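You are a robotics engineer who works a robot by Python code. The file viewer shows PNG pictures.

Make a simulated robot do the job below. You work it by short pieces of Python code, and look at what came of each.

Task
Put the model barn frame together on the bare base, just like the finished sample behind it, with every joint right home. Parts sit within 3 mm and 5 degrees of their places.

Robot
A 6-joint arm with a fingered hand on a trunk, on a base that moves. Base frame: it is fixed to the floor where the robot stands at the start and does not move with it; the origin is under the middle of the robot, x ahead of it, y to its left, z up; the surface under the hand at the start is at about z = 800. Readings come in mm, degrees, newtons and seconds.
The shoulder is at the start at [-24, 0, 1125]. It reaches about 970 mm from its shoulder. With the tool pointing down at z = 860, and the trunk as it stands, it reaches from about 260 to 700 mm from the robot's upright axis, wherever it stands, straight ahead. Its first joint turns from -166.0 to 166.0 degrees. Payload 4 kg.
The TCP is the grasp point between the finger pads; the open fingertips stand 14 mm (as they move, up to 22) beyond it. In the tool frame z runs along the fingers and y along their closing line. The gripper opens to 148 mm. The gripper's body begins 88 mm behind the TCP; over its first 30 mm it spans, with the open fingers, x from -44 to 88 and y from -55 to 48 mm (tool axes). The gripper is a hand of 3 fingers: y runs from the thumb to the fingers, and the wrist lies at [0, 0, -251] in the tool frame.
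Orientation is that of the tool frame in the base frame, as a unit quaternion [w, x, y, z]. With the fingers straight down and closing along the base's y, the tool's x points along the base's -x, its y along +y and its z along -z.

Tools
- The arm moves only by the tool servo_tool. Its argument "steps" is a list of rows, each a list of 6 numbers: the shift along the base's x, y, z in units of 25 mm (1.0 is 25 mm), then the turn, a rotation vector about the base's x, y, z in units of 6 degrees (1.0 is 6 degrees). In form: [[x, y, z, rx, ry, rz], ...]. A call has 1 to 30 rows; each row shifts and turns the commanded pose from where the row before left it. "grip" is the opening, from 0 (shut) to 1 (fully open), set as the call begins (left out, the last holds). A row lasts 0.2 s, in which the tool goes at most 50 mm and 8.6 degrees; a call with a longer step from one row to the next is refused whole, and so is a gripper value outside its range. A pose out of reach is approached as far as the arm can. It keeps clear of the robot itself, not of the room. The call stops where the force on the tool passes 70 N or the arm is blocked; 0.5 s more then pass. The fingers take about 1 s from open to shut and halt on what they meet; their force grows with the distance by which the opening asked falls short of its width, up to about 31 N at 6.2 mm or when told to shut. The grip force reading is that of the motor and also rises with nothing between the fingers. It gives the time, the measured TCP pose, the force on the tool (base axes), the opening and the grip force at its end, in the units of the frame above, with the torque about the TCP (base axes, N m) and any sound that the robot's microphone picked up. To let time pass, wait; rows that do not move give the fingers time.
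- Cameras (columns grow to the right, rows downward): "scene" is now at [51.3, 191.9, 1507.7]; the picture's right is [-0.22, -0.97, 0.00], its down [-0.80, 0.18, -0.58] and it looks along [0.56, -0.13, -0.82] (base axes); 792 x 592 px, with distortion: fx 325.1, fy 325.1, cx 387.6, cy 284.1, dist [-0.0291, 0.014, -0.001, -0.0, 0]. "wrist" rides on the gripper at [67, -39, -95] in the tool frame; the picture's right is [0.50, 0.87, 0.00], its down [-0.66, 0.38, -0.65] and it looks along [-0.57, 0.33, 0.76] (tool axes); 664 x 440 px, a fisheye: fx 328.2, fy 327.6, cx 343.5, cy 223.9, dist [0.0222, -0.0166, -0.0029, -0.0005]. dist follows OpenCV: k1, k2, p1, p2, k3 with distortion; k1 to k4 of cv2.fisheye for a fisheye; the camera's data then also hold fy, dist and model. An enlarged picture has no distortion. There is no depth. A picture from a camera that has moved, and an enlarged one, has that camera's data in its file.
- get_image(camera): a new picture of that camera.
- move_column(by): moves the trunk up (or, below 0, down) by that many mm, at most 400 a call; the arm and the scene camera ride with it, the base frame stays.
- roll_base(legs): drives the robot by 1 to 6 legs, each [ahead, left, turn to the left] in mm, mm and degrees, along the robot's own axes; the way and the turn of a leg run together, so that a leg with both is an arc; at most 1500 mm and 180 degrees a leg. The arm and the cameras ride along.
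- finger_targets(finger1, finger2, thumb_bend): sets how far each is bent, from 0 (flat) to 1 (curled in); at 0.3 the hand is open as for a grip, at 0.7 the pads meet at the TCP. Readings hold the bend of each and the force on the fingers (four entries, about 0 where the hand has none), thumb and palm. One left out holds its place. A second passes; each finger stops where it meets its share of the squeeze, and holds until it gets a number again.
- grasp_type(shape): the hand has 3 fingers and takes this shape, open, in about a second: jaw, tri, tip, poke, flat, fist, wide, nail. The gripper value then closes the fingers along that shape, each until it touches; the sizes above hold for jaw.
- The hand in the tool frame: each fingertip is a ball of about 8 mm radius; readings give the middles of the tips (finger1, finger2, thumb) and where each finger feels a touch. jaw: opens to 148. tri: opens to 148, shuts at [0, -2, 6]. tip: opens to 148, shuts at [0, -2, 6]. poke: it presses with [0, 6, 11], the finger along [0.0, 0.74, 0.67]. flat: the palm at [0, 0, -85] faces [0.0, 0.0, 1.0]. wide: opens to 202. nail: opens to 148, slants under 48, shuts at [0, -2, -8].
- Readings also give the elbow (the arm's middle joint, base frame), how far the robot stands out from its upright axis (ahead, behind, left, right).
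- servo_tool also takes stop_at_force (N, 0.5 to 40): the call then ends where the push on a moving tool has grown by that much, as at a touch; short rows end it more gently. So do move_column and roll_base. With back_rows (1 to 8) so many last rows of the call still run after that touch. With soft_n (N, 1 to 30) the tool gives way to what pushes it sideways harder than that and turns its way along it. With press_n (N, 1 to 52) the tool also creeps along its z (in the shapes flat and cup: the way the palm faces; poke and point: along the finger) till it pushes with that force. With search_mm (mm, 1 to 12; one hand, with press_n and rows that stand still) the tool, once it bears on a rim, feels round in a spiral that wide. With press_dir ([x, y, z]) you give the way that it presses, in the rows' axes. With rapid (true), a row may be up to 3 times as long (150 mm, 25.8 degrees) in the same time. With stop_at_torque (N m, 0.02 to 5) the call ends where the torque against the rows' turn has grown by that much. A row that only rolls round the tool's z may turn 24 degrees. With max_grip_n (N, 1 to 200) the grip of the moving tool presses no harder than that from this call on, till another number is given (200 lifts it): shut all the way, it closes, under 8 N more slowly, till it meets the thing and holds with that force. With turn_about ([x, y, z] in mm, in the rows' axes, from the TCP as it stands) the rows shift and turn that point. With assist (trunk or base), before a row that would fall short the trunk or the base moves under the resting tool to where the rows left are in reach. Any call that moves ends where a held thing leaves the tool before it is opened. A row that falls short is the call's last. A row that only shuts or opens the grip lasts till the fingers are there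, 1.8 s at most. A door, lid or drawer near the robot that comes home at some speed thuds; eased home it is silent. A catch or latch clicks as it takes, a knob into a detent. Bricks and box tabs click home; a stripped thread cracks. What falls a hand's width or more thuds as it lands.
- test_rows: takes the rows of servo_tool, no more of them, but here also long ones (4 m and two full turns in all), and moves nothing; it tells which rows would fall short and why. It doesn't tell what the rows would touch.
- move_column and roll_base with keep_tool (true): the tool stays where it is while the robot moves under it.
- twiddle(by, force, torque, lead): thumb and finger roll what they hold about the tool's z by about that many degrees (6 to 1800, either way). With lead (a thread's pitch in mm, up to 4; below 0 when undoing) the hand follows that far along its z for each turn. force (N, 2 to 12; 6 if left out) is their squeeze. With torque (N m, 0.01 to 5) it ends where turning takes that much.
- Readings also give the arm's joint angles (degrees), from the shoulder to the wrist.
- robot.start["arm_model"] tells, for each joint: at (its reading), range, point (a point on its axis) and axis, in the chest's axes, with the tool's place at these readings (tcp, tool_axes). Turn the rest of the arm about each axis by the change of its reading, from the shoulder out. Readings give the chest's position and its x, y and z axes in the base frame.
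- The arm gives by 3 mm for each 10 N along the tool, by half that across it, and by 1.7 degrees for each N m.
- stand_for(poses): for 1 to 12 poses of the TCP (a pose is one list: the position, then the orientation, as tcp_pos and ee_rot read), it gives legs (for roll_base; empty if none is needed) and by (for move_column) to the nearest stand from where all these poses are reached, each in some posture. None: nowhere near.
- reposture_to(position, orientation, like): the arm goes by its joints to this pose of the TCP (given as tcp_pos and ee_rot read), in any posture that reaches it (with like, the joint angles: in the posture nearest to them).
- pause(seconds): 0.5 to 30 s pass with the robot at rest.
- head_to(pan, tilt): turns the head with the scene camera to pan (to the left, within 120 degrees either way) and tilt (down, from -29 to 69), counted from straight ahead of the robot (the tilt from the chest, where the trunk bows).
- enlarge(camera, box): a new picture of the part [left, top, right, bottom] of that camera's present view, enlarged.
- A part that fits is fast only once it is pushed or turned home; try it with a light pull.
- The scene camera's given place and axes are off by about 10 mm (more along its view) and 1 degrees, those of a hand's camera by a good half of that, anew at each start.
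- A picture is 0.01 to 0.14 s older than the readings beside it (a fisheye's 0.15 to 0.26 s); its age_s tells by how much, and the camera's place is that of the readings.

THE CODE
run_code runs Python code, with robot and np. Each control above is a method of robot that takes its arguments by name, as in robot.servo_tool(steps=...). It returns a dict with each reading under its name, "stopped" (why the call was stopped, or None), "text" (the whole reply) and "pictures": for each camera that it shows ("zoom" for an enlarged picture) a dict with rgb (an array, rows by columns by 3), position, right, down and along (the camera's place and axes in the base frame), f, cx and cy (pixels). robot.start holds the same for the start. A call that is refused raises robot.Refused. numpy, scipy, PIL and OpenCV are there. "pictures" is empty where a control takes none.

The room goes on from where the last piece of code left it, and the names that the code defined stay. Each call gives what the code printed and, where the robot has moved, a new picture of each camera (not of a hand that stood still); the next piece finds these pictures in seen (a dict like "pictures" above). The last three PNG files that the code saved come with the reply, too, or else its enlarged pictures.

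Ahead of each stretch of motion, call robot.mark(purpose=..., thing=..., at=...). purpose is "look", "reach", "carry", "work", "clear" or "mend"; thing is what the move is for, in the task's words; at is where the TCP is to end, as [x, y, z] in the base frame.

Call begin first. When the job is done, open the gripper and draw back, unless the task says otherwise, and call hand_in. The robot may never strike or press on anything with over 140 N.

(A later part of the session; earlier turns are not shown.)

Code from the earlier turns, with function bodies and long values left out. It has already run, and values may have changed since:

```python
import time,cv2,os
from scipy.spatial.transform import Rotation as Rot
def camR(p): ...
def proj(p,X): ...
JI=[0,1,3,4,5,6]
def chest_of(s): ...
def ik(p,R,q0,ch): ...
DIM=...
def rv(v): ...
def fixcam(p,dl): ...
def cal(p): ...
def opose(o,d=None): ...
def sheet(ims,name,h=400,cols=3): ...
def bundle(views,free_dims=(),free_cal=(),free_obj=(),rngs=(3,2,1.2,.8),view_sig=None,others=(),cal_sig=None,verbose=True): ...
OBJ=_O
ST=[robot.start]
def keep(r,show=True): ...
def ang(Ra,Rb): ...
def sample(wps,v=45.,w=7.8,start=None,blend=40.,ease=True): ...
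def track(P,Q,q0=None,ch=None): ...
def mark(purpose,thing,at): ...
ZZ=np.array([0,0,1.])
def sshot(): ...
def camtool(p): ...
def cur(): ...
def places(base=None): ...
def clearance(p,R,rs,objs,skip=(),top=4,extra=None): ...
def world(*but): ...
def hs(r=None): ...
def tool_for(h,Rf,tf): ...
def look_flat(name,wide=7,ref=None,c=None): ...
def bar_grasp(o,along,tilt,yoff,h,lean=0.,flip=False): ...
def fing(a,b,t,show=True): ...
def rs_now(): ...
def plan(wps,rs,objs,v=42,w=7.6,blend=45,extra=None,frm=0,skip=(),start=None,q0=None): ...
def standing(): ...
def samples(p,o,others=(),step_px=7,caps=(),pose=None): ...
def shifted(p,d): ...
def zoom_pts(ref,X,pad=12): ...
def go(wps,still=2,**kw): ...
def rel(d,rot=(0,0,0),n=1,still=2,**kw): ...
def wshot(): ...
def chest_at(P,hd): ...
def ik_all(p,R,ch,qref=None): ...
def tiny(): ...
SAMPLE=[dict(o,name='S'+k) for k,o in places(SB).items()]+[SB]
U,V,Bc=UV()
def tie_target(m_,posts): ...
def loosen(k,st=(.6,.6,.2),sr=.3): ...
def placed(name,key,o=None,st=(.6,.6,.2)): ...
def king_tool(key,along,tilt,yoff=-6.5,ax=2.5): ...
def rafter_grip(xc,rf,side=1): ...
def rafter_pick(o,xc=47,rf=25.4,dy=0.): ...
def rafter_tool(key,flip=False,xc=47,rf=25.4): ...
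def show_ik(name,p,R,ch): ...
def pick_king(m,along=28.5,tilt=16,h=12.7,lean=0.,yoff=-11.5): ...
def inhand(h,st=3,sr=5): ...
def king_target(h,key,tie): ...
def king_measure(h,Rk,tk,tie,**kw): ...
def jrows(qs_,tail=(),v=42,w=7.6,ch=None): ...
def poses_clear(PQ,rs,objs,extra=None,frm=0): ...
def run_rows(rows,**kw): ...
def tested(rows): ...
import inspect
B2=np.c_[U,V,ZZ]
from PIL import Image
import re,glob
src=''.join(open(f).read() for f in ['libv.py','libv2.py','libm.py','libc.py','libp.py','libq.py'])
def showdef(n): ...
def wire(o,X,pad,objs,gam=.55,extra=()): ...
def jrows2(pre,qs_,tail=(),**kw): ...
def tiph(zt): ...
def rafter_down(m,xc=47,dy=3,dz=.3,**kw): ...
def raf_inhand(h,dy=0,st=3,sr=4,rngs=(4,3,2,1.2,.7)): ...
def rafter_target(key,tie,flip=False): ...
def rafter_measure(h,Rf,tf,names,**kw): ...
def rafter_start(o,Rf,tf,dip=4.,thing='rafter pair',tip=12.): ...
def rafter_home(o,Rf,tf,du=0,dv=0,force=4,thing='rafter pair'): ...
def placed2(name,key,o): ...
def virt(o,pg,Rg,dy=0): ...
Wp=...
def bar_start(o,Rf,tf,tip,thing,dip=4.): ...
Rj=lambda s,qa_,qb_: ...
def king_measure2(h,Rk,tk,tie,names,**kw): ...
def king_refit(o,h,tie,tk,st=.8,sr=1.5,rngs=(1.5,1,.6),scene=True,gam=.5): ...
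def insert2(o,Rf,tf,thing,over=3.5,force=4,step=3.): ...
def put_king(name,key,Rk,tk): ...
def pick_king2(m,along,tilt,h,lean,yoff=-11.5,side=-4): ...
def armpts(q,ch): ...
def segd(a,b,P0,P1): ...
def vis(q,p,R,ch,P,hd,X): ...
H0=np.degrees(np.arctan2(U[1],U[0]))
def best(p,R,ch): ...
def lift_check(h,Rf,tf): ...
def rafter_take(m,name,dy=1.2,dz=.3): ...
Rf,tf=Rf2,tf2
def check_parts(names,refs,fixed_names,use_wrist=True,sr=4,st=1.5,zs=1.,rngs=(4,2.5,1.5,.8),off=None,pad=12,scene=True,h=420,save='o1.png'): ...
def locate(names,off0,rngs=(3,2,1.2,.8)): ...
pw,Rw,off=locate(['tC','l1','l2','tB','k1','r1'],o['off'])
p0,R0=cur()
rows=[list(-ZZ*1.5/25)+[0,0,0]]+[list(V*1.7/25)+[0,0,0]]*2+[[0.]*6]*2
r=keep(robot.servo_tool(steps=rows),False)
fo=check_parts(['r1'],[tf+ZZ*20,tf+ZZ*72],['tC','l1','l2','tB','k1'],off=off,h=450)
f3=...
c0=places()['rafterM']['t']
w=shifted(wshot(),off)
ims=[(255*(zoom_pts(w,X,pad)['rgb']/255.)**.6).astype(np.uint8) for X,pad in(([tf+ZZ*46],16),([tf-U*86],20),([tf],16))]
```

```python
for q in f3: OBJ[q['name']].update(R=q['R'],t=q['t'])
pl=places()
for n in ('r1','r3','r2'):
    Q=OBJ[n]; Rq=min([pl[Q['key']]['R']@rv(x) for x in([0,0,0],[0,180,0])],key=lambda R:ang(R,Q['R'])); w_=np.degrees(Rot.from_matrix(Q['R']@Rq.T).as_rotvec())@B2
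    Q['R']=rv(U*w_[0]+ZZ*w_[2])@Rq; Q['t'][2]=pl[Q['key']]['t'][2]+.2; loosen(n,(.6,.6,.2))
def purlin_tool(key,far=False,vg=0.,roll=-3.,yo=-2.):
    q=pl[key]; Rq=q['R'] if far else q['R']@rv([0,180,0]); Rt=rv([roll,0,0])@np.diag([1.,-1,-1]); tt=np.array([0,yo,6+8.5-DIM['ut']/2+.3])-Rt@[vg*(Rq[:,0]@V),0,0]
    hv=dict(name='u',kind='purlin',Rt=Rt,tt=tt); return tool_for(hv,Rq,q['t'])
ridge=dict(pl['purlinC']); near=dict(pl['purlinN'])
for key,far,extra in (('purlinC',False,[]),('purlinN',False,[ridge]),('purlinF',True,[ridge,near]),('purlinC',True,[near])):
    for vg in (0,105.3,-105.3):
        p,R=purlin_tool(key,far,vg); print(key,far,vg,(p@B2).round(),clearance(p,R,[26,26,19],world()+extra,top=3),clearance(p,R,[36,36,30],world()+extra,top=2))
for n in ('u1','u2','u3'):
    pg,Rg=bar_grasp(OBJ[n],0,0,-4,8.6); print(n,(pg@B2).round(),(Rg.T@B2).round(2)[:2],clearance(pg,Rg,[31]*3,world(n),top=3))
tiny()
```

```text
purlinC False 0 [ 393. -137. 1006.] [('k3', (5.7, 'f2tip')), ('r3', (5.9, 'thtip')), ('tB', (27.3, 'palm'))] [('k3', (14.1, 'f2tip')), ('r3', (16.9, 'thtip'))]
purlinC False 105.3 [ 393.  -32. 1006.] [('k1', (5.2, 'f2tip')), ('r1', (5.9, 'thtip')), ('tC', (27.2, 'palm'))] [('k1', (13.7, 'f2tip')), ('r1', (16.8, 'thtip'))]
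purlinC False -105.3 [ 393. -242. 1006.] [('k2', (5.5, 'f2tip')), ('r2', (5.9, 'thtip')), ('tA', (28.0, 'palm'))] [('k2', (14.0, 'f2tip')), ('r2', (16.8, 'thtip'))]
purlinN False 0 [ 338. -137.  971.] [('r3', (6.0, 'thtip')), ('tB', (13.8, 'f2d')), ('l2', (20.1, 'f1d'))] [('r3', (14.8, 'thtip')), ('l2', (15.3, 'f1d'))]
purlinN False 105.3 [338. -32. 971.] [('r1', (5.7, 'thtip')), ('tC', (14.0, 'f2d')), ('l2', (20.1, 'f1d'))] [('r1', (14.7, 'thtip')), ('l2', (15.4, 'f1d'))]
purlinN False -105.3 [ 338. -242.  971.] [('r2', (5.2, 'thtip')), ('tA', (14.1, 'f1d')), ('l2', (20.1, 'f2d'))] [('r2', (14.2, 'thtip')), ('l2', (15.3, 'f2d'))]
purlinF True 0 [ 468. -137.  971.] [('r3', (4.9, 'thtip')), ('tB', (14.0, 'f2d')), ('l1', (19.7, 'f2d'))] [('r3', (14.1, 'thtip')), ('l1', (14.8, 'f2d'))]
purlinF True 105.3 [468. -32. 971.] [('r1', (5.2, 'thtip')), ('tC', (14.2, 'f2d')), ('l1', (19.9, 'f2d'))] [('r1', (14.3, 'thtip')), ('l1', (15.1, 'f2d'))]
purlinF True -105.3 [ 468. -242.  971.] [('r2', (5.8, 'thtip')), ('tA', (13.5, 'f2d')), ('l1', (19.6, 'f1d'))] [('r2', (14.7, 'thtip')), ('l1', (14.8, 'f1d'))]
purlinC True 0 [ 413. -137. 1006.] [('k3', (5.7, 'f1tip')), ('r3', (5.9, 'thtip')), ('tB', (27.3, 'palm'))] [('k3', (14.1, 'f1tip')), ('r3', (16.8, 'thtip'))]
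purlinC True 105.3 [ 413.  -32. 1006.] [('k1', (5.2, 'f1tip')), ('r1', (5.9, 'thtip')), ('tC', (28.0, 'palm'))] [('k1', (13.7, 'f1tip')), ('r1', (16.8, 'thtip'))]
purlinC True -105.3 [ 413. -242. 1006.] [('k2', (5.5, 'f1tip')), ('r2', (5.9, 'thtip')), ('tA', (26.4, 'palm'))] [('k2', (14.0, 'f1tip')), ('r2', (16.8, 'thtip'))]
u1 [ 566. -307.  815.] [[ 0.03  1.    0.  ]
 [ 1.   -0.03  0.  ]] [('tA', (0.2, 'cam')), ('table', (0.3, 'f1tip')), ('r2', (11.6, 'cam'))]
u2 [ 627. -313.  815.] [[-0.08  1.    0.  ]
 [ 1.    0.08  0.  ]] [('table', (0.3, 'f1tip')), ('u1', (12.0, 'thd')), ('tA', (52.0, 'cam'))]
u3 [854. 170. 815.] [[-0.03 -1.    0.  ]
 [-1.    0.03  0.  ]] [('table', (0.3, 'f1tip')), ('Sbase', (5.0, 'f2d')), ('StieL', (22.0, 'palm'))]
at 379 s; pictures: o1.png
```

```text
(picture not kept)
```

```python
def purlin_plan(n,key,along,flip,far=False,roll=-3.):
    pg,Rg=bar_grasp(OBJ[n],along,0,-4,8.6,flip=flip); hv=virt(OBJ[n],pg,Rg,2); c=np.array([0,-2,10.]); hv['Rt']=rv([roll,0,0])@hv['Rt']; hv['tt']=c+rv([roll,0,0])@(hv['tt']-c)
    q=pl[key]; Rq=q['R'] if far else q['R']@rv([0,180,0]); return (pg,Rg),tool_for(hv,Rq,q['t']),hv,Rq
opts={'u2C':('u2','purlinC',0,False),'u1Na':('u1','purlinN',-52.6,False),'u1Nb':('u1','purlinN',25,True),'u1Nc':('u1','purlinN',-25,True),'u1Nd':('u1','purlinN',-6,False)}
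PP={}
for k_,a in opts.items():
    g,t,hv,Rq=purlin_plan(*a); PP[k_]=(g,t); ex=[ridge] if a[1]=='purlinN' else []
    print(k_,(g[0]@B2).round(),[c for c in clearance(*g,[31]*3,world(a[0],'u2'),top=3) if c[0]!='table'],(t[0]@B2).round(),clearance(*t,[26,26,19],world()+ex,top=2),clearance(*t,[34,34,30],world()+ex,top=2))
for P_ in ((60,130),(100,170),(60,200),(20,120)):
    P=P_[0]*U+P_[1]*V; hd=-30+H0; c2=chest_at(P,hd); print(P_)
    for k_ in ('u2C','u1Na','u1Nb'):
        g,t=PP[k_]; f=lambda x:[(q[JI].round().astype(int).tolist(),round(m_)) for q,m_ in ik_all(*x,c2) if m_>0]
        print('  ',k_,f(g) if k_!='u2C' else '','->',f(t))
c2=chest_of(ST[0]); print('u2 from here',[(q[JI].round().astype(int).tolist(),round(m_)) for q,m_ in ik_all(*PP['u2C'][0],c2) if m_>0])
tiny()
```

```text
u2C [ 627. -313.  815.] [('u1', (12.0, 'thd')), ('tA', (52.0, 'cam'))] [ 393. -137. 1006.] [('k3', (5.7, 'f2tip')), ('r3', (5.9, 'thtip'))] [('k3', (12.4, 'f2tip')), ('r3', (15.9, 'f2tip'))]
u1Na [ 564. -359.  815.] [('tA', (18.1, 'cam')), ('r2', (28.5, 'cam'))] [338. -84. 971.] [('tC', (-6.8, 'f2m')), ('tB', (-6.6, 'f1m'))] [('r1', (-8.4, 'f2m')), ('r3', (-8.3, 'f1m'))]
u1Nb [ 559. -281.  815.] [('tA', (17.8, 'palm')), ('r2', (22.0, 'palm'))] [ 338. -162.  976.] [('r3', (3.5, 'f1tip')), ('tB', (4.6, 'thm'))] [('tB', (4.6, 'thm')), ('r3', (6.3, 'f1tip'))]
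u1Nc [ 557. -331.  815.] [('base', (27.5, 'f2d')), ('tA', (43.1, 'palm'))] [ 338. -112.  976.] [('r3', (3.6, 'f2tip')), ('tB', (4.2, 'thm'))] [('tB', (4.2, 'thm')), ('r3', (6.3, 'f2tip'))]
u1Nd [ 566. -313.  815.] [('tA', (-0.0, 'cam')), ('r2', (11.1, 'cam'))] [ 338. -131.  971.] [('r3', (3.8, 'f1tip')), ('tB', (10.2, 'f1d'))] [('r3', (10.7, 'f1tip')), ('tB', (12.1, 'f1d'))]
(60, 130)
   u2C  -> [([38, 43, 138, 111, 100, -6], 9)]
   u1Na [] -> [([44, 53, 145, -78, -104, 158], 2), ([44, 53, 145, 102, 104, -22], 2)]
   u1Nb [([10, 61, 55, 1, 57, 142], 30)] -> [([49, 45, 136, -79, -94, -5], 11)]
(100, 170)
   u2C  -> [([47, 44, 134, 103, 99, -2], 13)]
   u1Na [] -> [([55, 52, 140, -87, -100, 163], 7), ([55, 52, 140, 93, 100, -17], 7)]
   u1Nb [([14, 61, 56, 2, 56, 137], 35)] -> [([56, 46, 130, -86, -93, 0], 17)]
(60, 200)
   u2C  -> [([42, 45, 127, 109, 97, 4], 18)]
   u1Na [] -> [([48, 51, 135, -79, -101, 170], 2), ([48, 51, 135, 101, 101, -10], 12)]
   u1Nb [([14, 77, 22, 2, 74, 138], 20)] -> [([51, 46, 124, -80, -92, 5], 23)]
(20, 120)
   u2C  -> [([31, 43, 137, 119, 100, -4], 10)]
   u1Na [] -> [([35, 52, 145, -69, -106, 160], 2), ([35, 52, 145, 111, 106, -20], 2)]
   u1Nb [([7, 67, 42, 1, 64, 145], 27)] -> [([41, 44, 137, -71, -94, -5], 10)]
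u2 from here [([-12, 43, 95, -3, 34, -21], 52)]
at 379 s; pictures: o1.png
```

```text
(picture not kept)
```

```python
ch=chest_of(ST[0]); p0,R0=cur(); pg,Rg=bar_grasp(OBJ['u2'],0,0,-4,8.6); hov=(pg+[0,0,42],Rg)
b1=p0+V*26+ZZ*3; b2=p0+V*42+ZZ*70; q2=ik(b2,R0,ST[0]['joint angles'],ch)[0]; qb=ik(pg+ZZ*130,Rg,[-12,43,0,95,-3,34,-21],ch)[0]; print(q2.round(),qb.round())
wp=[(b2,R0),(Wp(430,-50,1085),Rj(.33,q2,qb)),(Wp(540,-190,1060),Rj(.7,q2,qb)),(pg+ZZ*130+U*5,Rg),hov]
qs,inf,c=plan(wp,[40,40,31],world(),42,7.6,40,start=(b1,R0),frm=1)
if c[0][1][0]>10 and inf['maxstep']<25 and inf['err']<2 and min(inf['margin'])>2:
    mark('clear','rafter pair',b1); fing(.54,None,None)
    r=go([(b1,R0)],v=14,still=0,show=False,ease=False); print(r['force'],r['finger forces'],r['stopped'])
    mark('reach','purlin',pg); r=go(wp,v=42,w=7.6,blend=40,show=False,grip=.315,max_grip_n=13); print(r['force'],r['stopped'],r['joint angles']); hs()
    m=look_flat('u2')
    f3=check_parts(['r1'],None,['tB','tC','l1','l2'],use_wrist=False,zs=.3,sr=2.5,rngs=(3,2,1.2,.8),save='o2.png',h=330); sheet([m['im']],'o1.png',h=440)
else: tiny()
```

```text
[ -91.   42.    0.  111.  -37.  108. -153.] [-13.  30.   0.  95.  -2.  48. -21.]
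{'err': 0.0, 'margin': [74.0, 68.0, 35.0, 127.0, 7.0, 21.0], 'maxstep': 6.0, 'n': 35, 'end': [-12.0, 39.0, 0.0, 96.0, -3.0, 38.0, -21.0]} 
  [('k1', (22.2, 'thtip', '1/102')), ('r1', (22.5, 'thtip', '1/102')), ('tC', (31.0, 'thtip', '1/102')), ('u2', (35.2, 'f1tip', '102/102')), ('u1', (39.5, 'thtip', '102/102'))]
F [-0.2, -0.5, 0.4] {'bend': [0.54, 0.52, 0.6], 'finger forces': [0.0, 0.1, 0.0, 0.0, 0.1, 0.0], 'fingertips': [[32.6, 18.1, 5.5], [-36.1, 20.8, 5.3], [-0.6, -26.3, 6.2]], 'touch': None}
[0.5, 0.1, -0.6] [0.0, 0.0, 0.0, 0.0, 0.0, 0.0] None
[-6.4, 14.4, 7.9] stopped in row 9: the force on the tool passed its limit at 77 N (the readings are from after the stop); the commanded pose is now the measured one [-62.3, 50.5, 0.0, 92.7, -23.9, 110.6, -126.0]
{'bend': [0.59, 0.59, 0.56], 'finger forces': [0.2, 0.1, 0.0, 0.0, 37.1, 0.0], 'fingertips': [[24.5, 14.0, 6.4], [-24.3, 14.3, 6.2], [-0.8, -37.4, 8.7]], 'touch': [None, None, [0.6, -53.2, -21.5]]}
Traceback (most recent call last):
  File "code185", line 9, in <module>
    m=look_flat('u2')
  File "code28", line 14, in coarse
    gx=cv2.remap(z['gm'][0],q[...,0],q[...,1],cv2.INTER_LINEAR)[0]; gy=cv2.remap(z['gm'][1],q[...,0],q[...,1],cv2.INTER_LINEAR)[0]
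       ~~~~~~~~~^^^^^^^^^^^^^^^^^^^^^^^^^^^^^^^^^^^^^^^^^^^^^^^
cv2.error: OpenCV(4.12.0) /io/opencv/modules/imgproc/src/imgwarp.cpp:1703: error: (-215:Assertion failed) !_map1.empty() in function 'remap'
at 385 s; hardest force stop 77 N; hardest press of base, trunk or arm so far: 49 N; pictures: scene, wrist, 1657_zoom.png
```

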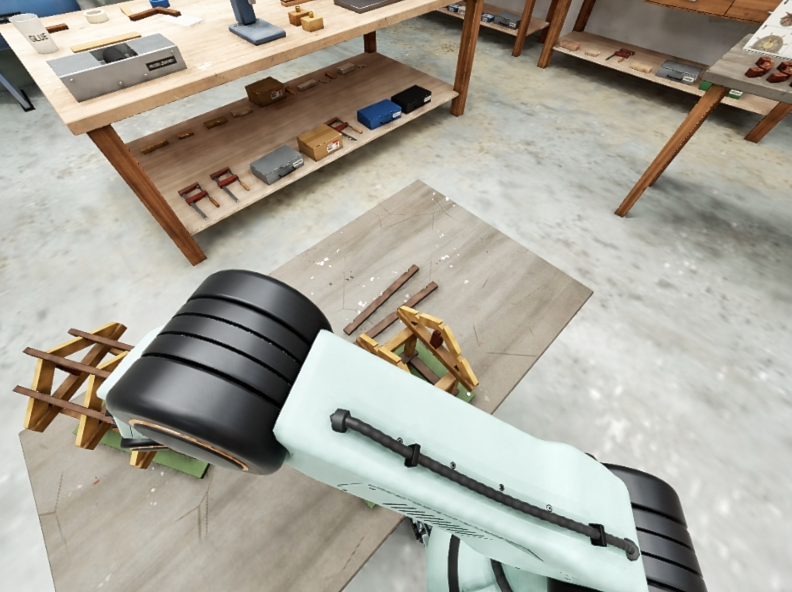

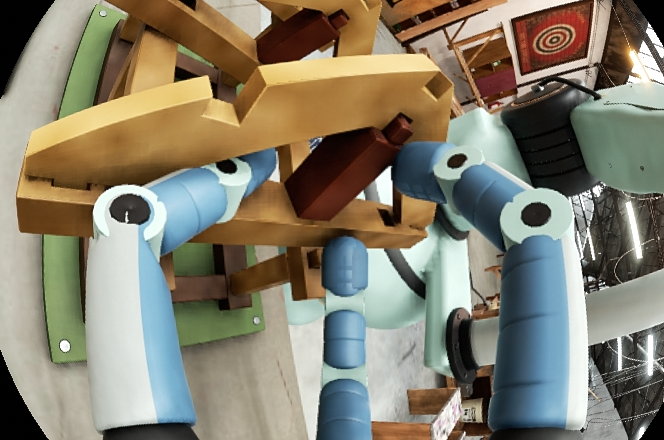

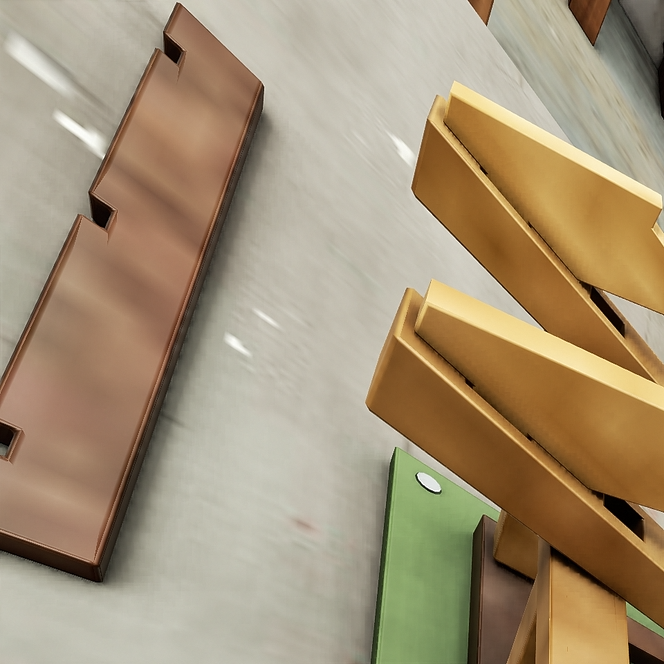

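```python
print(ST[0]['text'][:2500])
pn,Rn=cur(); print((pn@B2).round(),(Rn.T@B2).round(2))
P_,Q_=sample(wp,42,7.6,(b1,R0),40); qs_,_=track(P_,Q_,q0=q2)
for i in range(0,14): J=armpts(qs_[i],ch); print(i,(P_[i]@B2).round(),qs_[i][JI].round(),'wrist',(J[5]@B2).round(),'elbow',(J[3]@B2).round(),clearance(P_[i],Q_[i].as_matrix(),[31]*3,SAMPLE,top=2)[:2])
J=armpts(np.array(ST[0]['joint angles']),ch); print((J@B2).round())
print([(q['name'],(opose(q)[1]@B2).round()) for q in SAMPLE if q['name'] in('Sbase','SpurlinC','StieL','StieR')])
s=sshot(); Image.fromarray(robot.enlarge(camera='scene',box=[0,300,264,500])['pictures']['zoom']['rgb']).save('o1.png')
Image.fromarray(robot.enlarge(camera='scene',box=[330,280,510,420])['pictures']['zoom']['rgb']).save('o2.png')
```

```text
time_s: 385.0
tcp_pos: [422.0, 80.5, 991.3]
ee_rot: [0.586, 0.594, -0.506, 0.218]
force: [-6.4, 14.4, 7.9]
wrist_torque: [0.3, -0.24, 0.83]
grip_width: 43.9
finger_force: 0.1
shape: jaw
bend: [0.59, 0.59, 0.56]
finger forces: [0.2, 0.1, 0.0, 0.0, 37.1, 0.0]
fingertips: [[24.5, 14.0, 6.4], [-24.3, 14.3, 6.2], [-0.8, -37.4, 8.7]]
touch: [-, -, [0.6, -53.2, -21.5]]
joint angles: [-62.3, 50.5, 0.0, 92.7, -23.9, 110.6, -126.0]
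elbow: [384.7, 124.0, 1312.4]
joints allow a turn about the tool's z of: [290.0, -40.0]
the wrist leant on something, up to 55 N
trunk travel left (down, up): [-275.0, 42.0]
robot x, y, heading: [175.9, -117.0, -13.4]
stands out: [301.0, 279.0, 540.0, 260.0]
chest position: [122.2, -98.4, 1128.3]
chest axes: [[0.964, -0.2312, -0.131], [0.2331, 0.9725, -0.0011], [0.1277, -0.0295, 0.9914]]
head pan, tilt: [-12.9, 54.7]
heard: thud, thud
hardest press of base, trunk or arm so far: 49 N
stops so far: 1, the hardest at 77 N
stopped in row 9: the force on the tool passed its limit at 77 N (the readings are from after the stop); the commanded pose is now the measured one
[429. -46. 993.] [[ 0.28 -0.44  0.85]
 [-0.76  0.44  0.48]
 [-0.58 -0.78 -0.22]]
0 [360.   2. 983.] [ -89.   50.  112.  -37.  100. -148.] wrist [ 341.  246. 1020.] elbow [ 302.  104. 1335.] [('SpurlinF', (94.4, 'cam')), ('SpurlinC', (99.0, 'cam'))]
1 [ 360.    6. 1001.] [ -89.   48.  112.  -37.  102. -150.] wrist [ 341.  251. 1038.] elbow [ 296.   97. 1347.] [('SpurlinC', (96.3, 'cam')), ('SpurlinF', (98.0, 'cam'))]
2 [ 361.   13. 1033.] [ -90.   44.  112.  -37.  106. -151.] wrist [ 344.  257. 1071.] elbow [ 288.   84. 1367.] [('SpurlinC', (97.9, 'cam')), ('SpurlinF', (110.6, 'cam'))]
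3 [ 368.   10. 1054.] [ -87.   41.  110.  -35.  108. -148.] wrist [ 369.  254. 1098.] elbow [ 292.   66. 1380.] [('SpurlinC', (108.6, 'cam')), ('SpurlinN', (112.5, 'wrist'))]
4 [ 376.    2. 1058.] [ -84.   39.  109.  -34.  108. -144.] wrist [ 396.  244. 1111.] elbow [ 301.   52. 1385.] [('SpurlinN', (102.5, 'wrist')), ('SpurlinC', (103.2, 'wrist'))]
5 [ 384.   -5. 1062.] [ -81.   38.  108.  -33.  108. -139.] wrist [ 421.  232. 1125.] elbow [ 308.   37. 1390.] [('SpurlinC', (90.3, 'wrist')), ('SpurlinN', (99.8, 'wrist'))]
6 [ 391.  -13. 1065.] [ -79.   36.  107.  -32.  108. -135.] wrist [ 444.  218. 1140.] elbow [ 314.   23. 1396.] [('SpurlinC', (84.5, 'wrist')), ('SrafterR', (101.6, 'wrist'))]
7 [ 399.  -20. 1069.] [ -76.   34.  106.  -30.  107. -131.] wrist [ 466.  203. 1156.] elbow [ 318.    7. 1402.] [('SpurlinC', (87.0, 'wrist')), ('SrafterR', (102.4, 'wrist'))]
8 [ 407.  -28. 1073.] [ -73.   33.  105.  -29.  106. -127.] wrist [ 486.  186. 1174.] elbow [ 319.   -8. 1409.] [('SpurlinC', (97.3, 'wrist')), ('SrafterR', (110.8, 'wrist'))]
9 [ 415.  -35. 1077.] [ -70.   31.  104.  -28.  105. -123.] wrist [ 504.  167. 1191.] elbow [ 319.  -24. 1416.] [('SpurlinC', (113.4, 'wrist')), ('SrafterR', (125.2, 'wrist'))]
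10 [ 422.  -43. 1081.] [ -68.   28.  103.  -27.  103. -119.] wrist [ 520.  147. 1210.] elbow [ 318.  -39. 1423.] [('SpurlinC', (133.2, 'wrist')), ('SrafterR', (143.7, 'wrist'))]
11 [ 431.  -51. 1084.] [ -65.   27.  102.  -26.  102. -116.] wrist [ 535.  126. 1225.] elbow [ 317.  -53. 1428.] [('SpurlinC', (152.8, 'wrist')), ('SrafterR', (162.2, 'wrist'))]
12 [ 440.  -63. 1083.] [ -62.   26.  101.  -25.  101. -111.] wrist [ 552.  103. 1232.] elbow [ 320.  -64. 1429.] [('SpurlinC', (167.1, 'wrist')), ('SpurlinF', (167.8, 'palm'))]
13 [ 450.  -75. 1081.] [ -58.   26.  100.  -24.  100. -107.] wrist [ 570.   79. 1236.] elbow [ 325.  -75. 1429.] [('SpurlinF', (172.5, 'palm')), ('SpurlinC', (182.3, 'wrist'))]
[[  96. -136.  959.]
 [ 115. -147. 1125.]
 [ 196. -106. 1191.]
 [ 403.    6. 1313.]
 [ 477.   62. 1242.]
 [ 574.  149. 1047.]
 [ 533.   94. 1032.]]
[('SpurlinC', array([ 647.,  241., 1008.])), ('StieR', array([549., 201., 930.])), ('StieL', array([744., 281., 930.])), ('Sbase', array([647., 241., 801.]))]
at 386 s; hardest press of base, trunk or arm so far: 49 N; pictures: o1.png, o2.png
```

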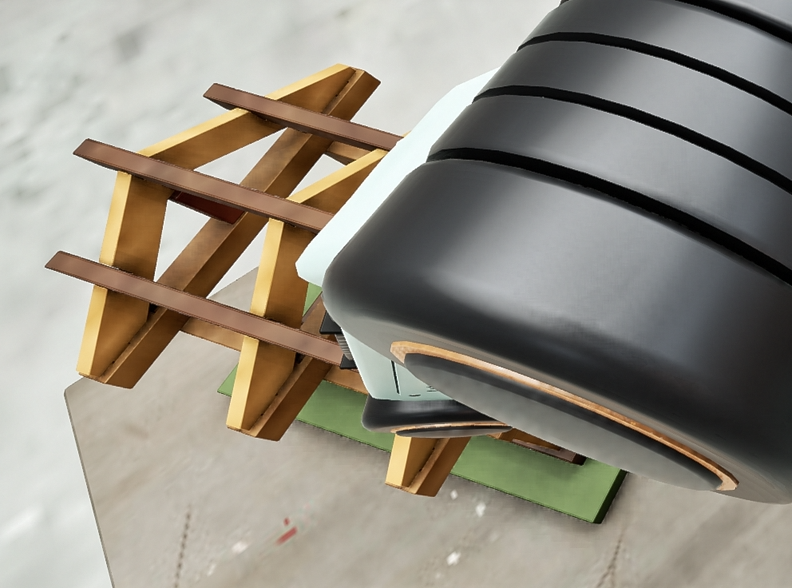

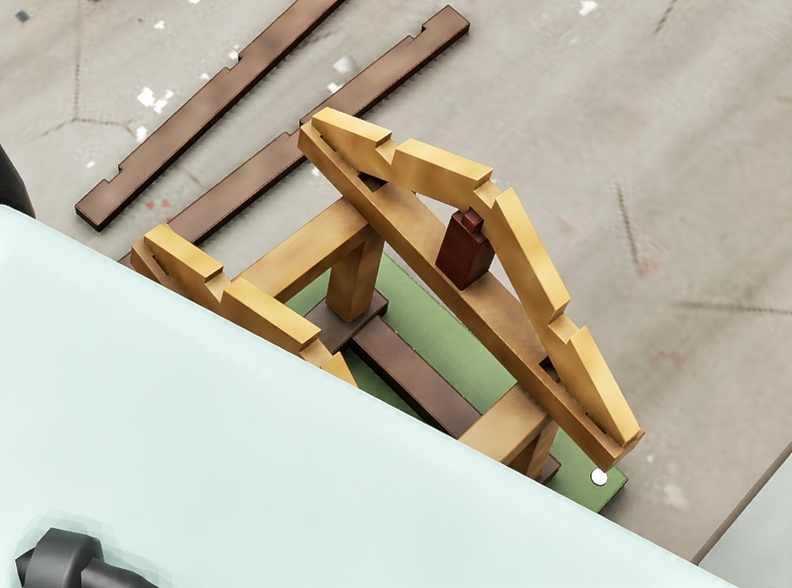

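```python
w=wshot(); im=cv2.resize(w['rgb'],None,fx=2.5,fy=2.5,interpolation=cv2.INTER_CUBIC); Image.fromarray((255*(im/255.)**.75).astype(np.uint8)).save('o1.png')
Image.fromarray((255*(robot.enlarge(camera='wrist',box=[120,110,330,260])['pictures']['zoom']['rgb']/255.)**.7).astype(np.uint8)).save('o2.png')
```

```text
at 386 s; hardest press of base, trunk or arm so far: 49 N; pictures: o1.png, o2.png
```

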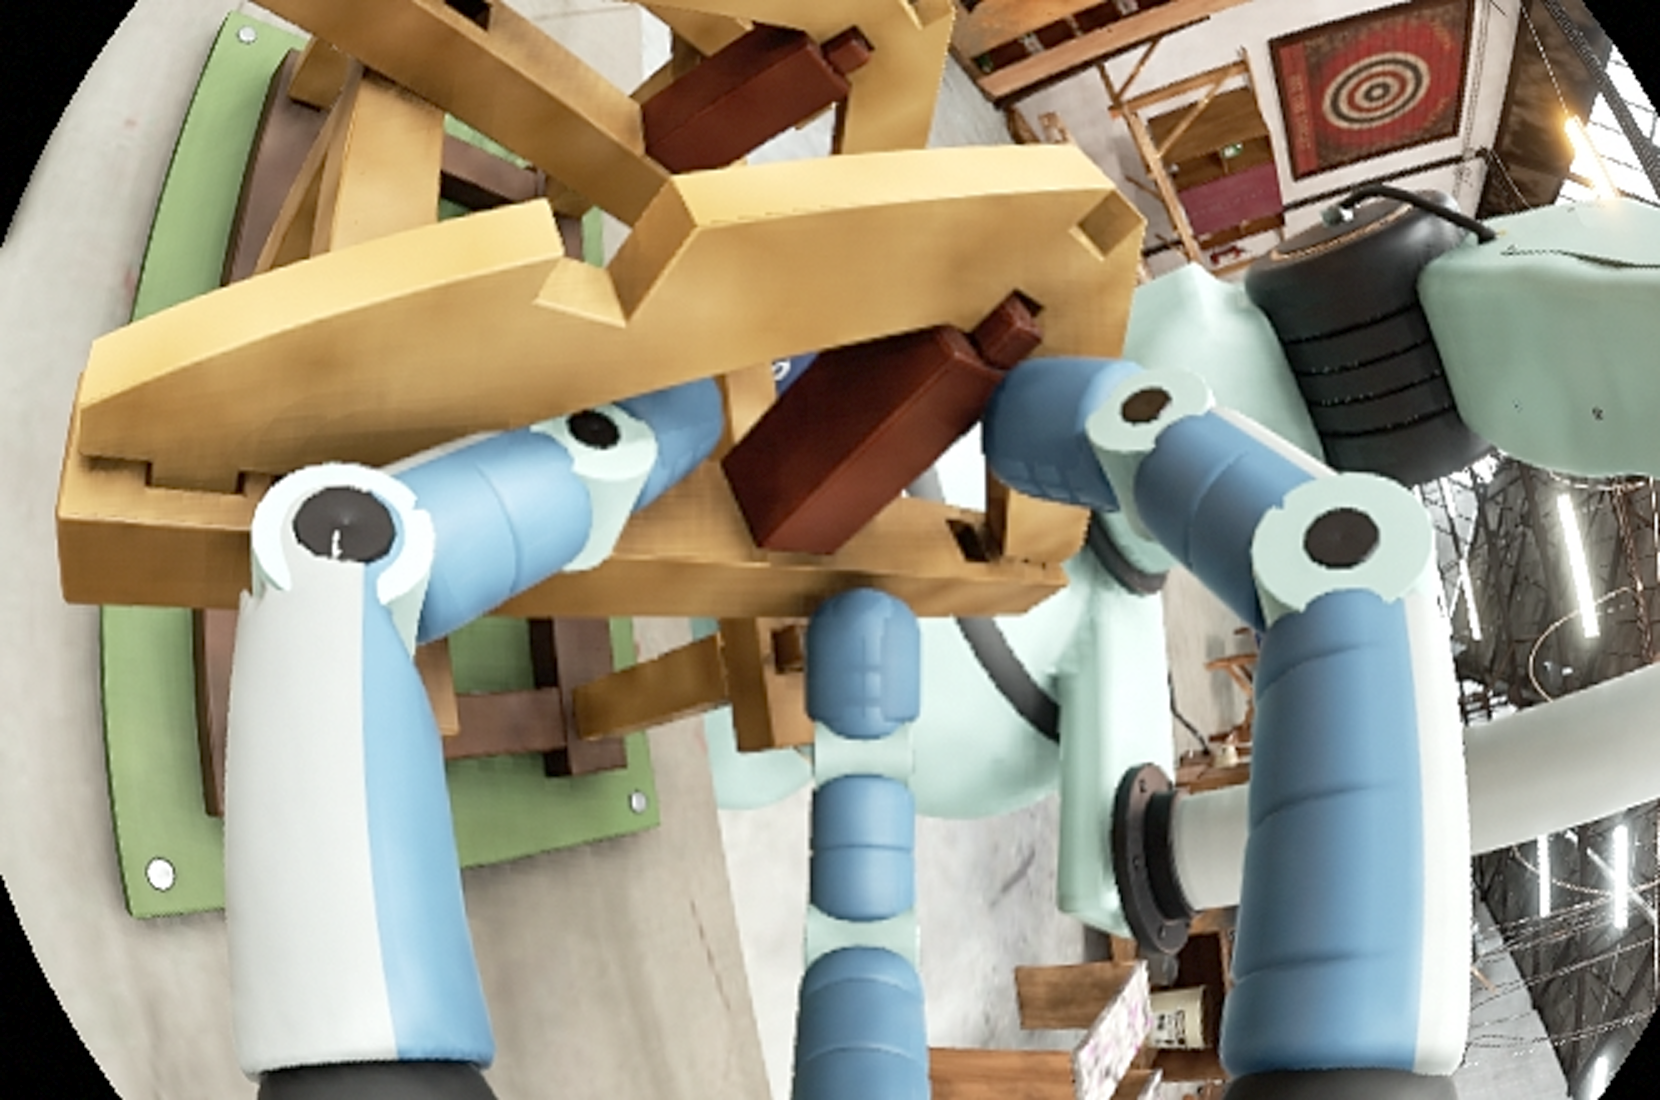

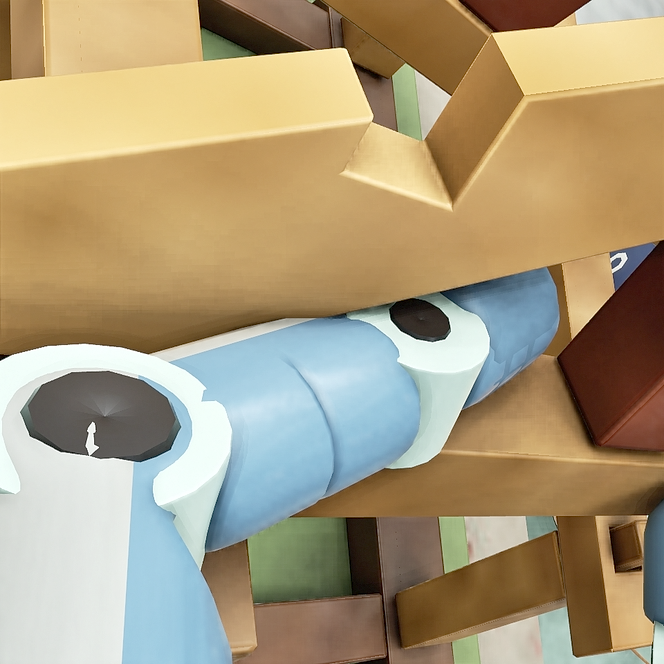

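```python
w=wshot(); s=sshot()
low=[OBJ['base']]+[OBJ[k] for k in standing() if k not in('tC','k1','r1')]
def bigov(p,objs,oth,f=2.5,gam=.75,cols=None,caps=(),vd=None):
    im=cv2.resize(p['rgb'],None,fx=f,fy=f,interpolation=cv2.INTER_CUBIC); im=np.ascontiguousarray((255*(im/255.)**gam).astype(np.uint8)); pc=cal(p) if vd is None else fixcam(cal(p),vd)
    for i,o_ in enumerate(objs):
        for u in samples(pc,o_,oth,step_px=3 if f>2 else 6,caps=caps)[2]: cv2.circle(im,(int((u[0]+.5)*f),int((u[1]+.5)*f)),2,(cols or [(0,255,255)])[i%len(cols or [0])],-1)
    return im
Image.fromarray(bigov(w,low,low,caps=w['caps'],cols=[(255,255,0),(0,255,255),(255,0,255),(0,0,255)])).save('o1.png')
z=zoom_pts(s,[places()['tieR']['t']+U*x+ZZ*zz for x in(-110,110) for zz in(-120,80)]+[places()['tieM']['t']+U*110],10)
Image.fromarray(bigov(z,low,low,f=1.3,cols=[(255,255,0),(0,255,255),(255,0,255),(0,0,255)])).save('o2.png')
```

```text
at 386 s; hardest press of base, trunk or arm so far: 49 N; pictures: o1.png, o2.png
```

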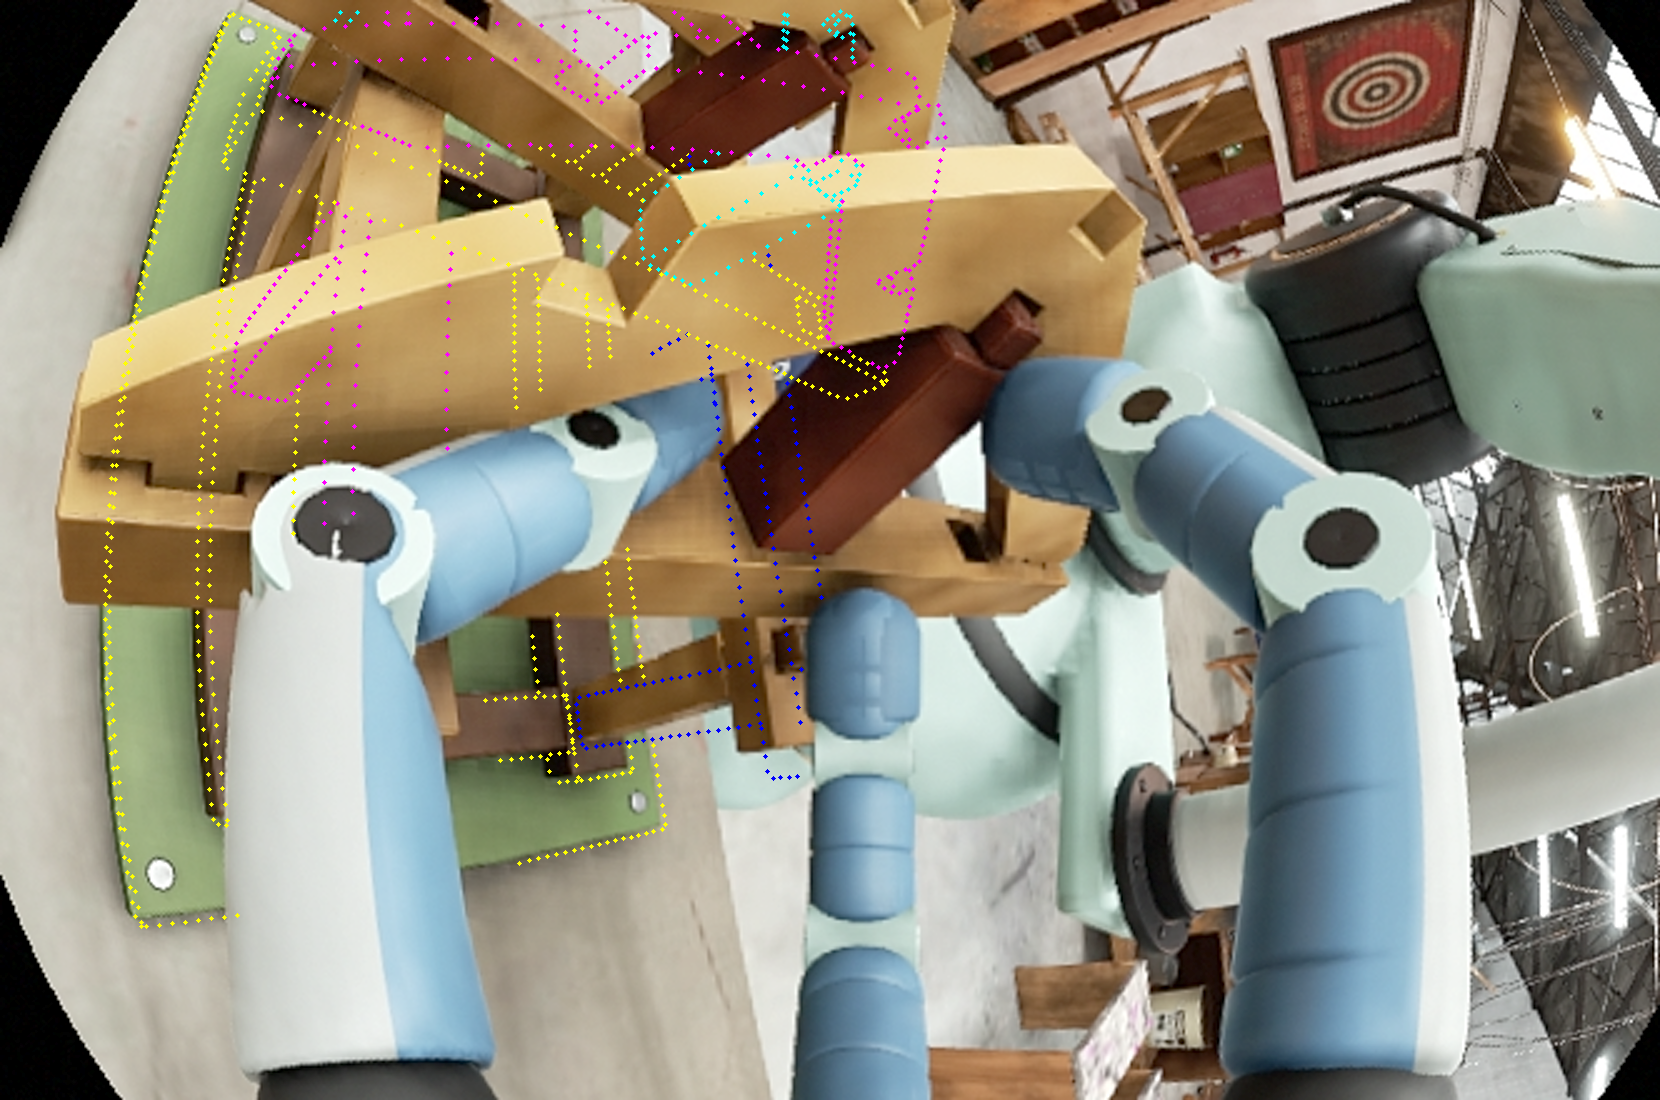

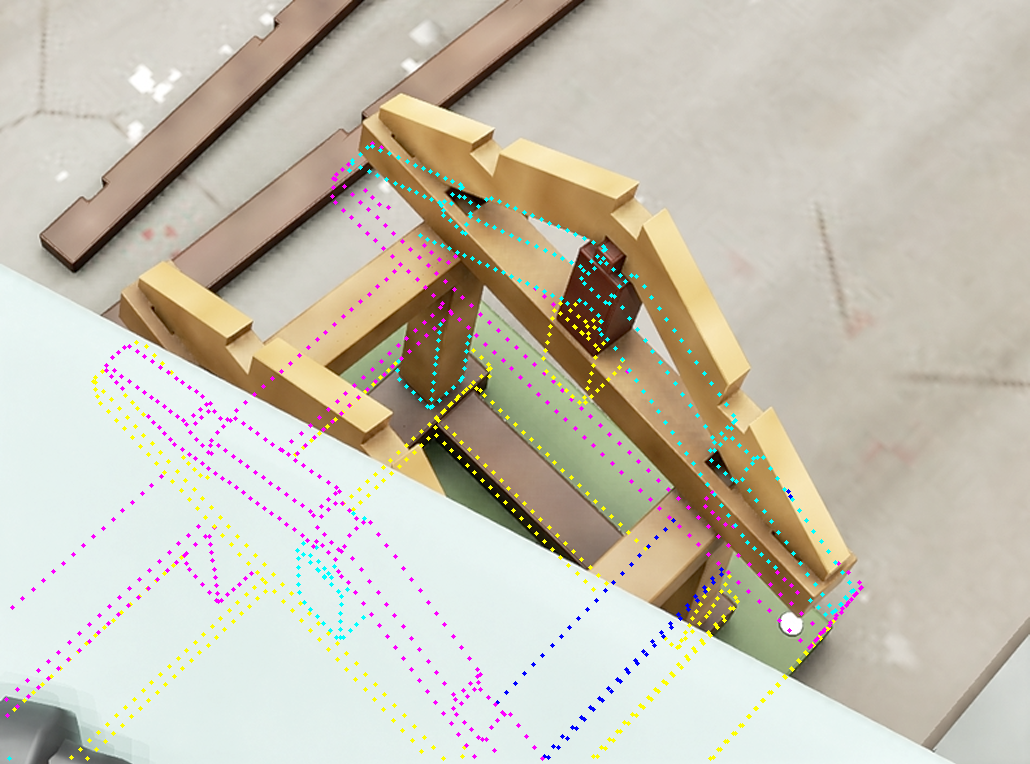

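```python
from scipy.optimize import least_squares
r_=bundle([(w,[OBJ['base']])],rngs=(4,2.5,1.5),view_sig=(3,.6),others=[OBJ['base']],verbose=True); VDw=r_['VD'][w['vid']]; wc=fixcam(cal(w),VDw); print(VDw.round(2))
pT,RT=camtool(w); Rw_=camR(wc).T@camR(cal(w)); pW=wc['position']+Rw_@(pT-cal(w)['position']); RW=Rw_@RT; print('tool in model frame',(pW@B2).round(1),(pW-pT).round(1))
def pnp(cam,X,uv,R0_,t0_):
    X=np.array(X,float); uv=np.array(uv,float)
    f=lambda x:(proj(cam,X@(rv(x[3:])@R0_).T+t0_+x[:3])-uv).ravel()
    sol=least_squares(f,np.zeros(6)); print('  rms px',np.sqrt((sol.fun**2).mean()).round(2),'shift',(sol.x[:3]@B2).round(1),'turn',(sol.x[3:]@B2).round(1)); return rv(sol.x[3:])@R0_,t0_+sol.x[:3]
pl=places(); k25=lambda L:[((a/2.5)-.5,(b/2.5)-.5) for a,b in L]; zf=-DIM['rt']/2   # rafter frame: z=-v
RL,tL_=pnp(wc,[(102,6.55,zf),(102,0,zf),(60.35,34.8,zf),(60.35,28.9,zf),(49.6,28.9,zf),(49.6,42.1,zf),(5.4,72.08,zf),(5.4,63.9,zf),(-5.4,63.9,zf),(-5.4,72.08,zf),(4.39,53,zf),(-4.39,53,zf),(60.35,34.8,-zf),(49.6,42.1,-zf),(5.4,72.08,-zf),(102,6.55,-zf)],
    k25([(80,410),(80,457),(563,258),(535,303),(625,323),(697,227),(1117,188),(1070,230),(1103,260),(1146,218),(1016,290),(1044,312),(546,199),(673,177),(1075,146),(93,343)]),pl['rafterL']['R'],pl['rafterL']['t'])
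Dm=RL@pl['rafterL']['R'].T; NOW={}
for n,key in (('r1','rafterL'),('k1','kingL'),('tC','tieL')):
    q=pl[key]; NOW[n]=dict(name=n,kind=q['kind'],key=key,R=Dm@q['R'],t=tL_+Dm@(q['t']-pl['rafterL']['t'])); NOW[n]['prior']=(NOW[n]['R'].copy(),NOW[n]['t'].copy(),4,np.full(3,5.)); NOW[n]['c']=[0,0,0]
fo=list(NOW.values()); bundle([(w,fo+[OBJ['base']])],free_obj=fo,rngs=(3,2,1.2,.8),view_sig=(3,.6),VD0=r_['VD'],others=fo+[OBJ['base']])
for q in fo: print(q['name'],((q['t']-pl[q['key']]['t'])@B2).round(1),(np.degrees(Rot.from_matrix(q['R']@pl[q['key']]['R'].T).as_rotvec())@B2).round(1))
T=NOW['tC']; c0=pl['tieL']['t']
for x in (60.2,-60.2): print('tie mortise bottom',x,((T['t']+T['R']@[x,0,-DIM['th']/2]-(c0+U*x-ZZ*DIM['th']/2))@B2).round(1))
print(clearance(pW,RW,rs_now(),fo,top=4))
Image.fromarray(bigov(w,fo,fo,caps=w['caps'],cols=[(255,255,0),(0,255,255),(255,0,255)],vd=VDw)).save('o1.png')
```

```text
fit: [('w306', 'base', 259, 0.26)]
[ 1.87  1.86  0.87  0.11 -0.1  -0.24]
tool in model frame [ 632.6  -77.  1016.6] [-2.2  1.9  0.6]
  rms px 0.59 shift [ 19.9 -24.2  37.4] turn [21.   8.  -2.1]
fit: [('w306', 'r1', 146, 0.11), ('w306', 'k1', 48, 0.13), ('w306', 'tC', 94, 0.08), ('w306', 'base', 236, 0.24)]
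r1 [ 20.  -24.6  37.4] [20.7  7.9 -1.8]
k1 [ 21.7 -23.   38.3] [22.1  7.8 -2.9]
tC [ 18.8 -20.1  37.1] [16.7  7.6 -1.8]
tie mortise bottom 60.2 [ 17.1 -18.3  29.3]
tie mortise bottom -60.2 [ 18.2 -16.9  45.7]
[('r1', (40.5, 'f1p')), ('tC', (41.5, 'f1p')), ('k1', (82.1, 'cam')), ('table', (144.0, 'wrist'))]
at 386 s; hardest press of base, trunk or arm so far: 49 N; pictures: o1.png
```

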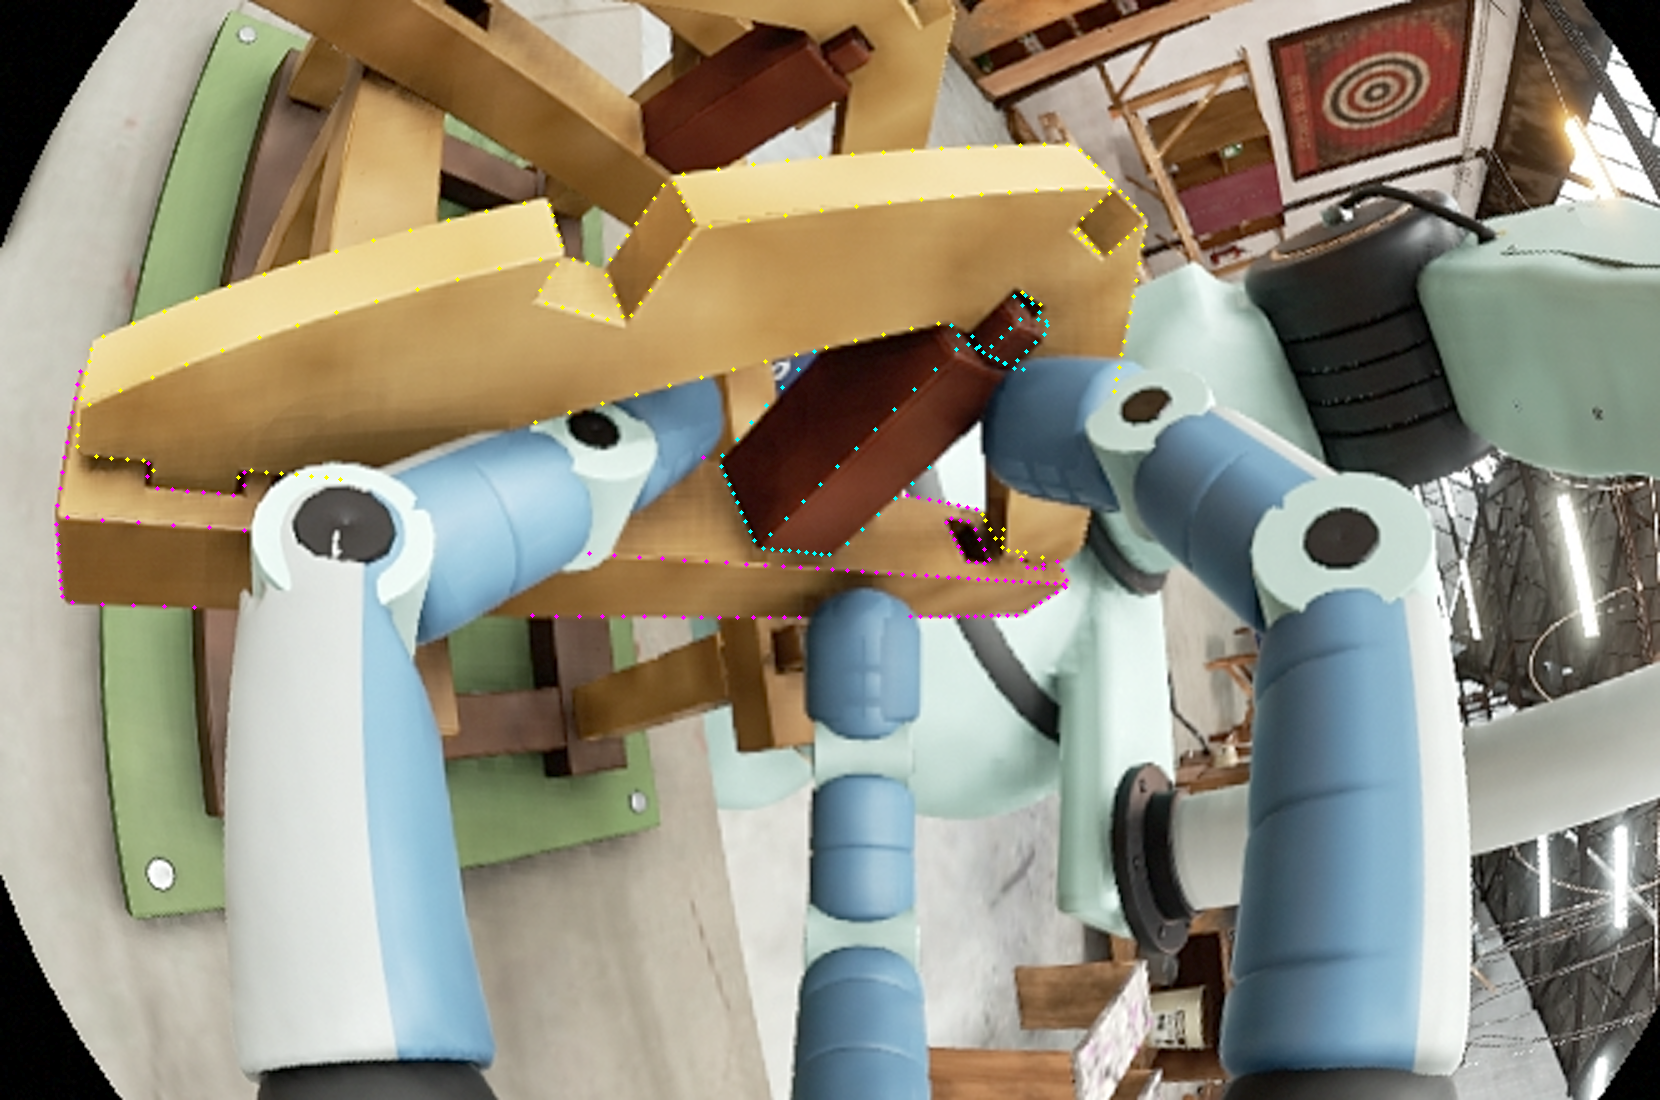

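```python
import dis
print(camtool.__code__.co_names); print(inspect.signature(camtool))
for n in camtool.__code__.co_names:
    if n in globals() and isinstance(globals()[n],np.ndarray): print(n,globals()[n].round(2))
print((pT@B2).round(1),(w['position']@B2).round(1))
m_=re.search(r'.*def camtool.*\n(?:.*\n){0,4}',src); print(m_.group(0) if m_ else None)
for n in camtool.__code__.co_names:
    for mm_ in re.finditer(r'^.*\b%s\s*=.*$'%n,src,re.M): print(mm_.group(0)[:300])
ims=[]
for box in ([60,0,280,130],[130,230,330,360]):
    ims.append((255*(robot.enlarge(camera='wrist',box=box)['pictures']['zoom']['rgb']/255.)**.7).astype(np.uint8))
sheet(ims,'o1.png',h=664)
```

```text
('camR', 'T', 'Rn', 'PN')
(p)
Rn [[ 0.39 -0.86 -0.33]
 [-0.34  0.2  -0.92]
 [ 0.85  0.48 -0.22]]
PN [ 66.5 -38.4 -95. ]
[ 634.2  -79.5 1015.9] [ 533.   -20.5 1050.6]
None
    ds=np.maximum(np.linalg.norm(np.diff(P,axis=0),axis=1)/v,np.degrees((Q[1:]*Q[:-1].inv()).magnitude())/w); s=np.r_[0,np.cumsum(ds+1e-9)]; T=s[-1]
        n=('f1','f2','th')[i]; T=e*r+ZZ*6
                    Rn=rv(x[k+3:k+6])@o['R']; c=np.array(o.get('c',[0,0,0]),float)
at 386 s; hardest press of base, trunk or arm so far: 49 N; pictures: o1.png
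```

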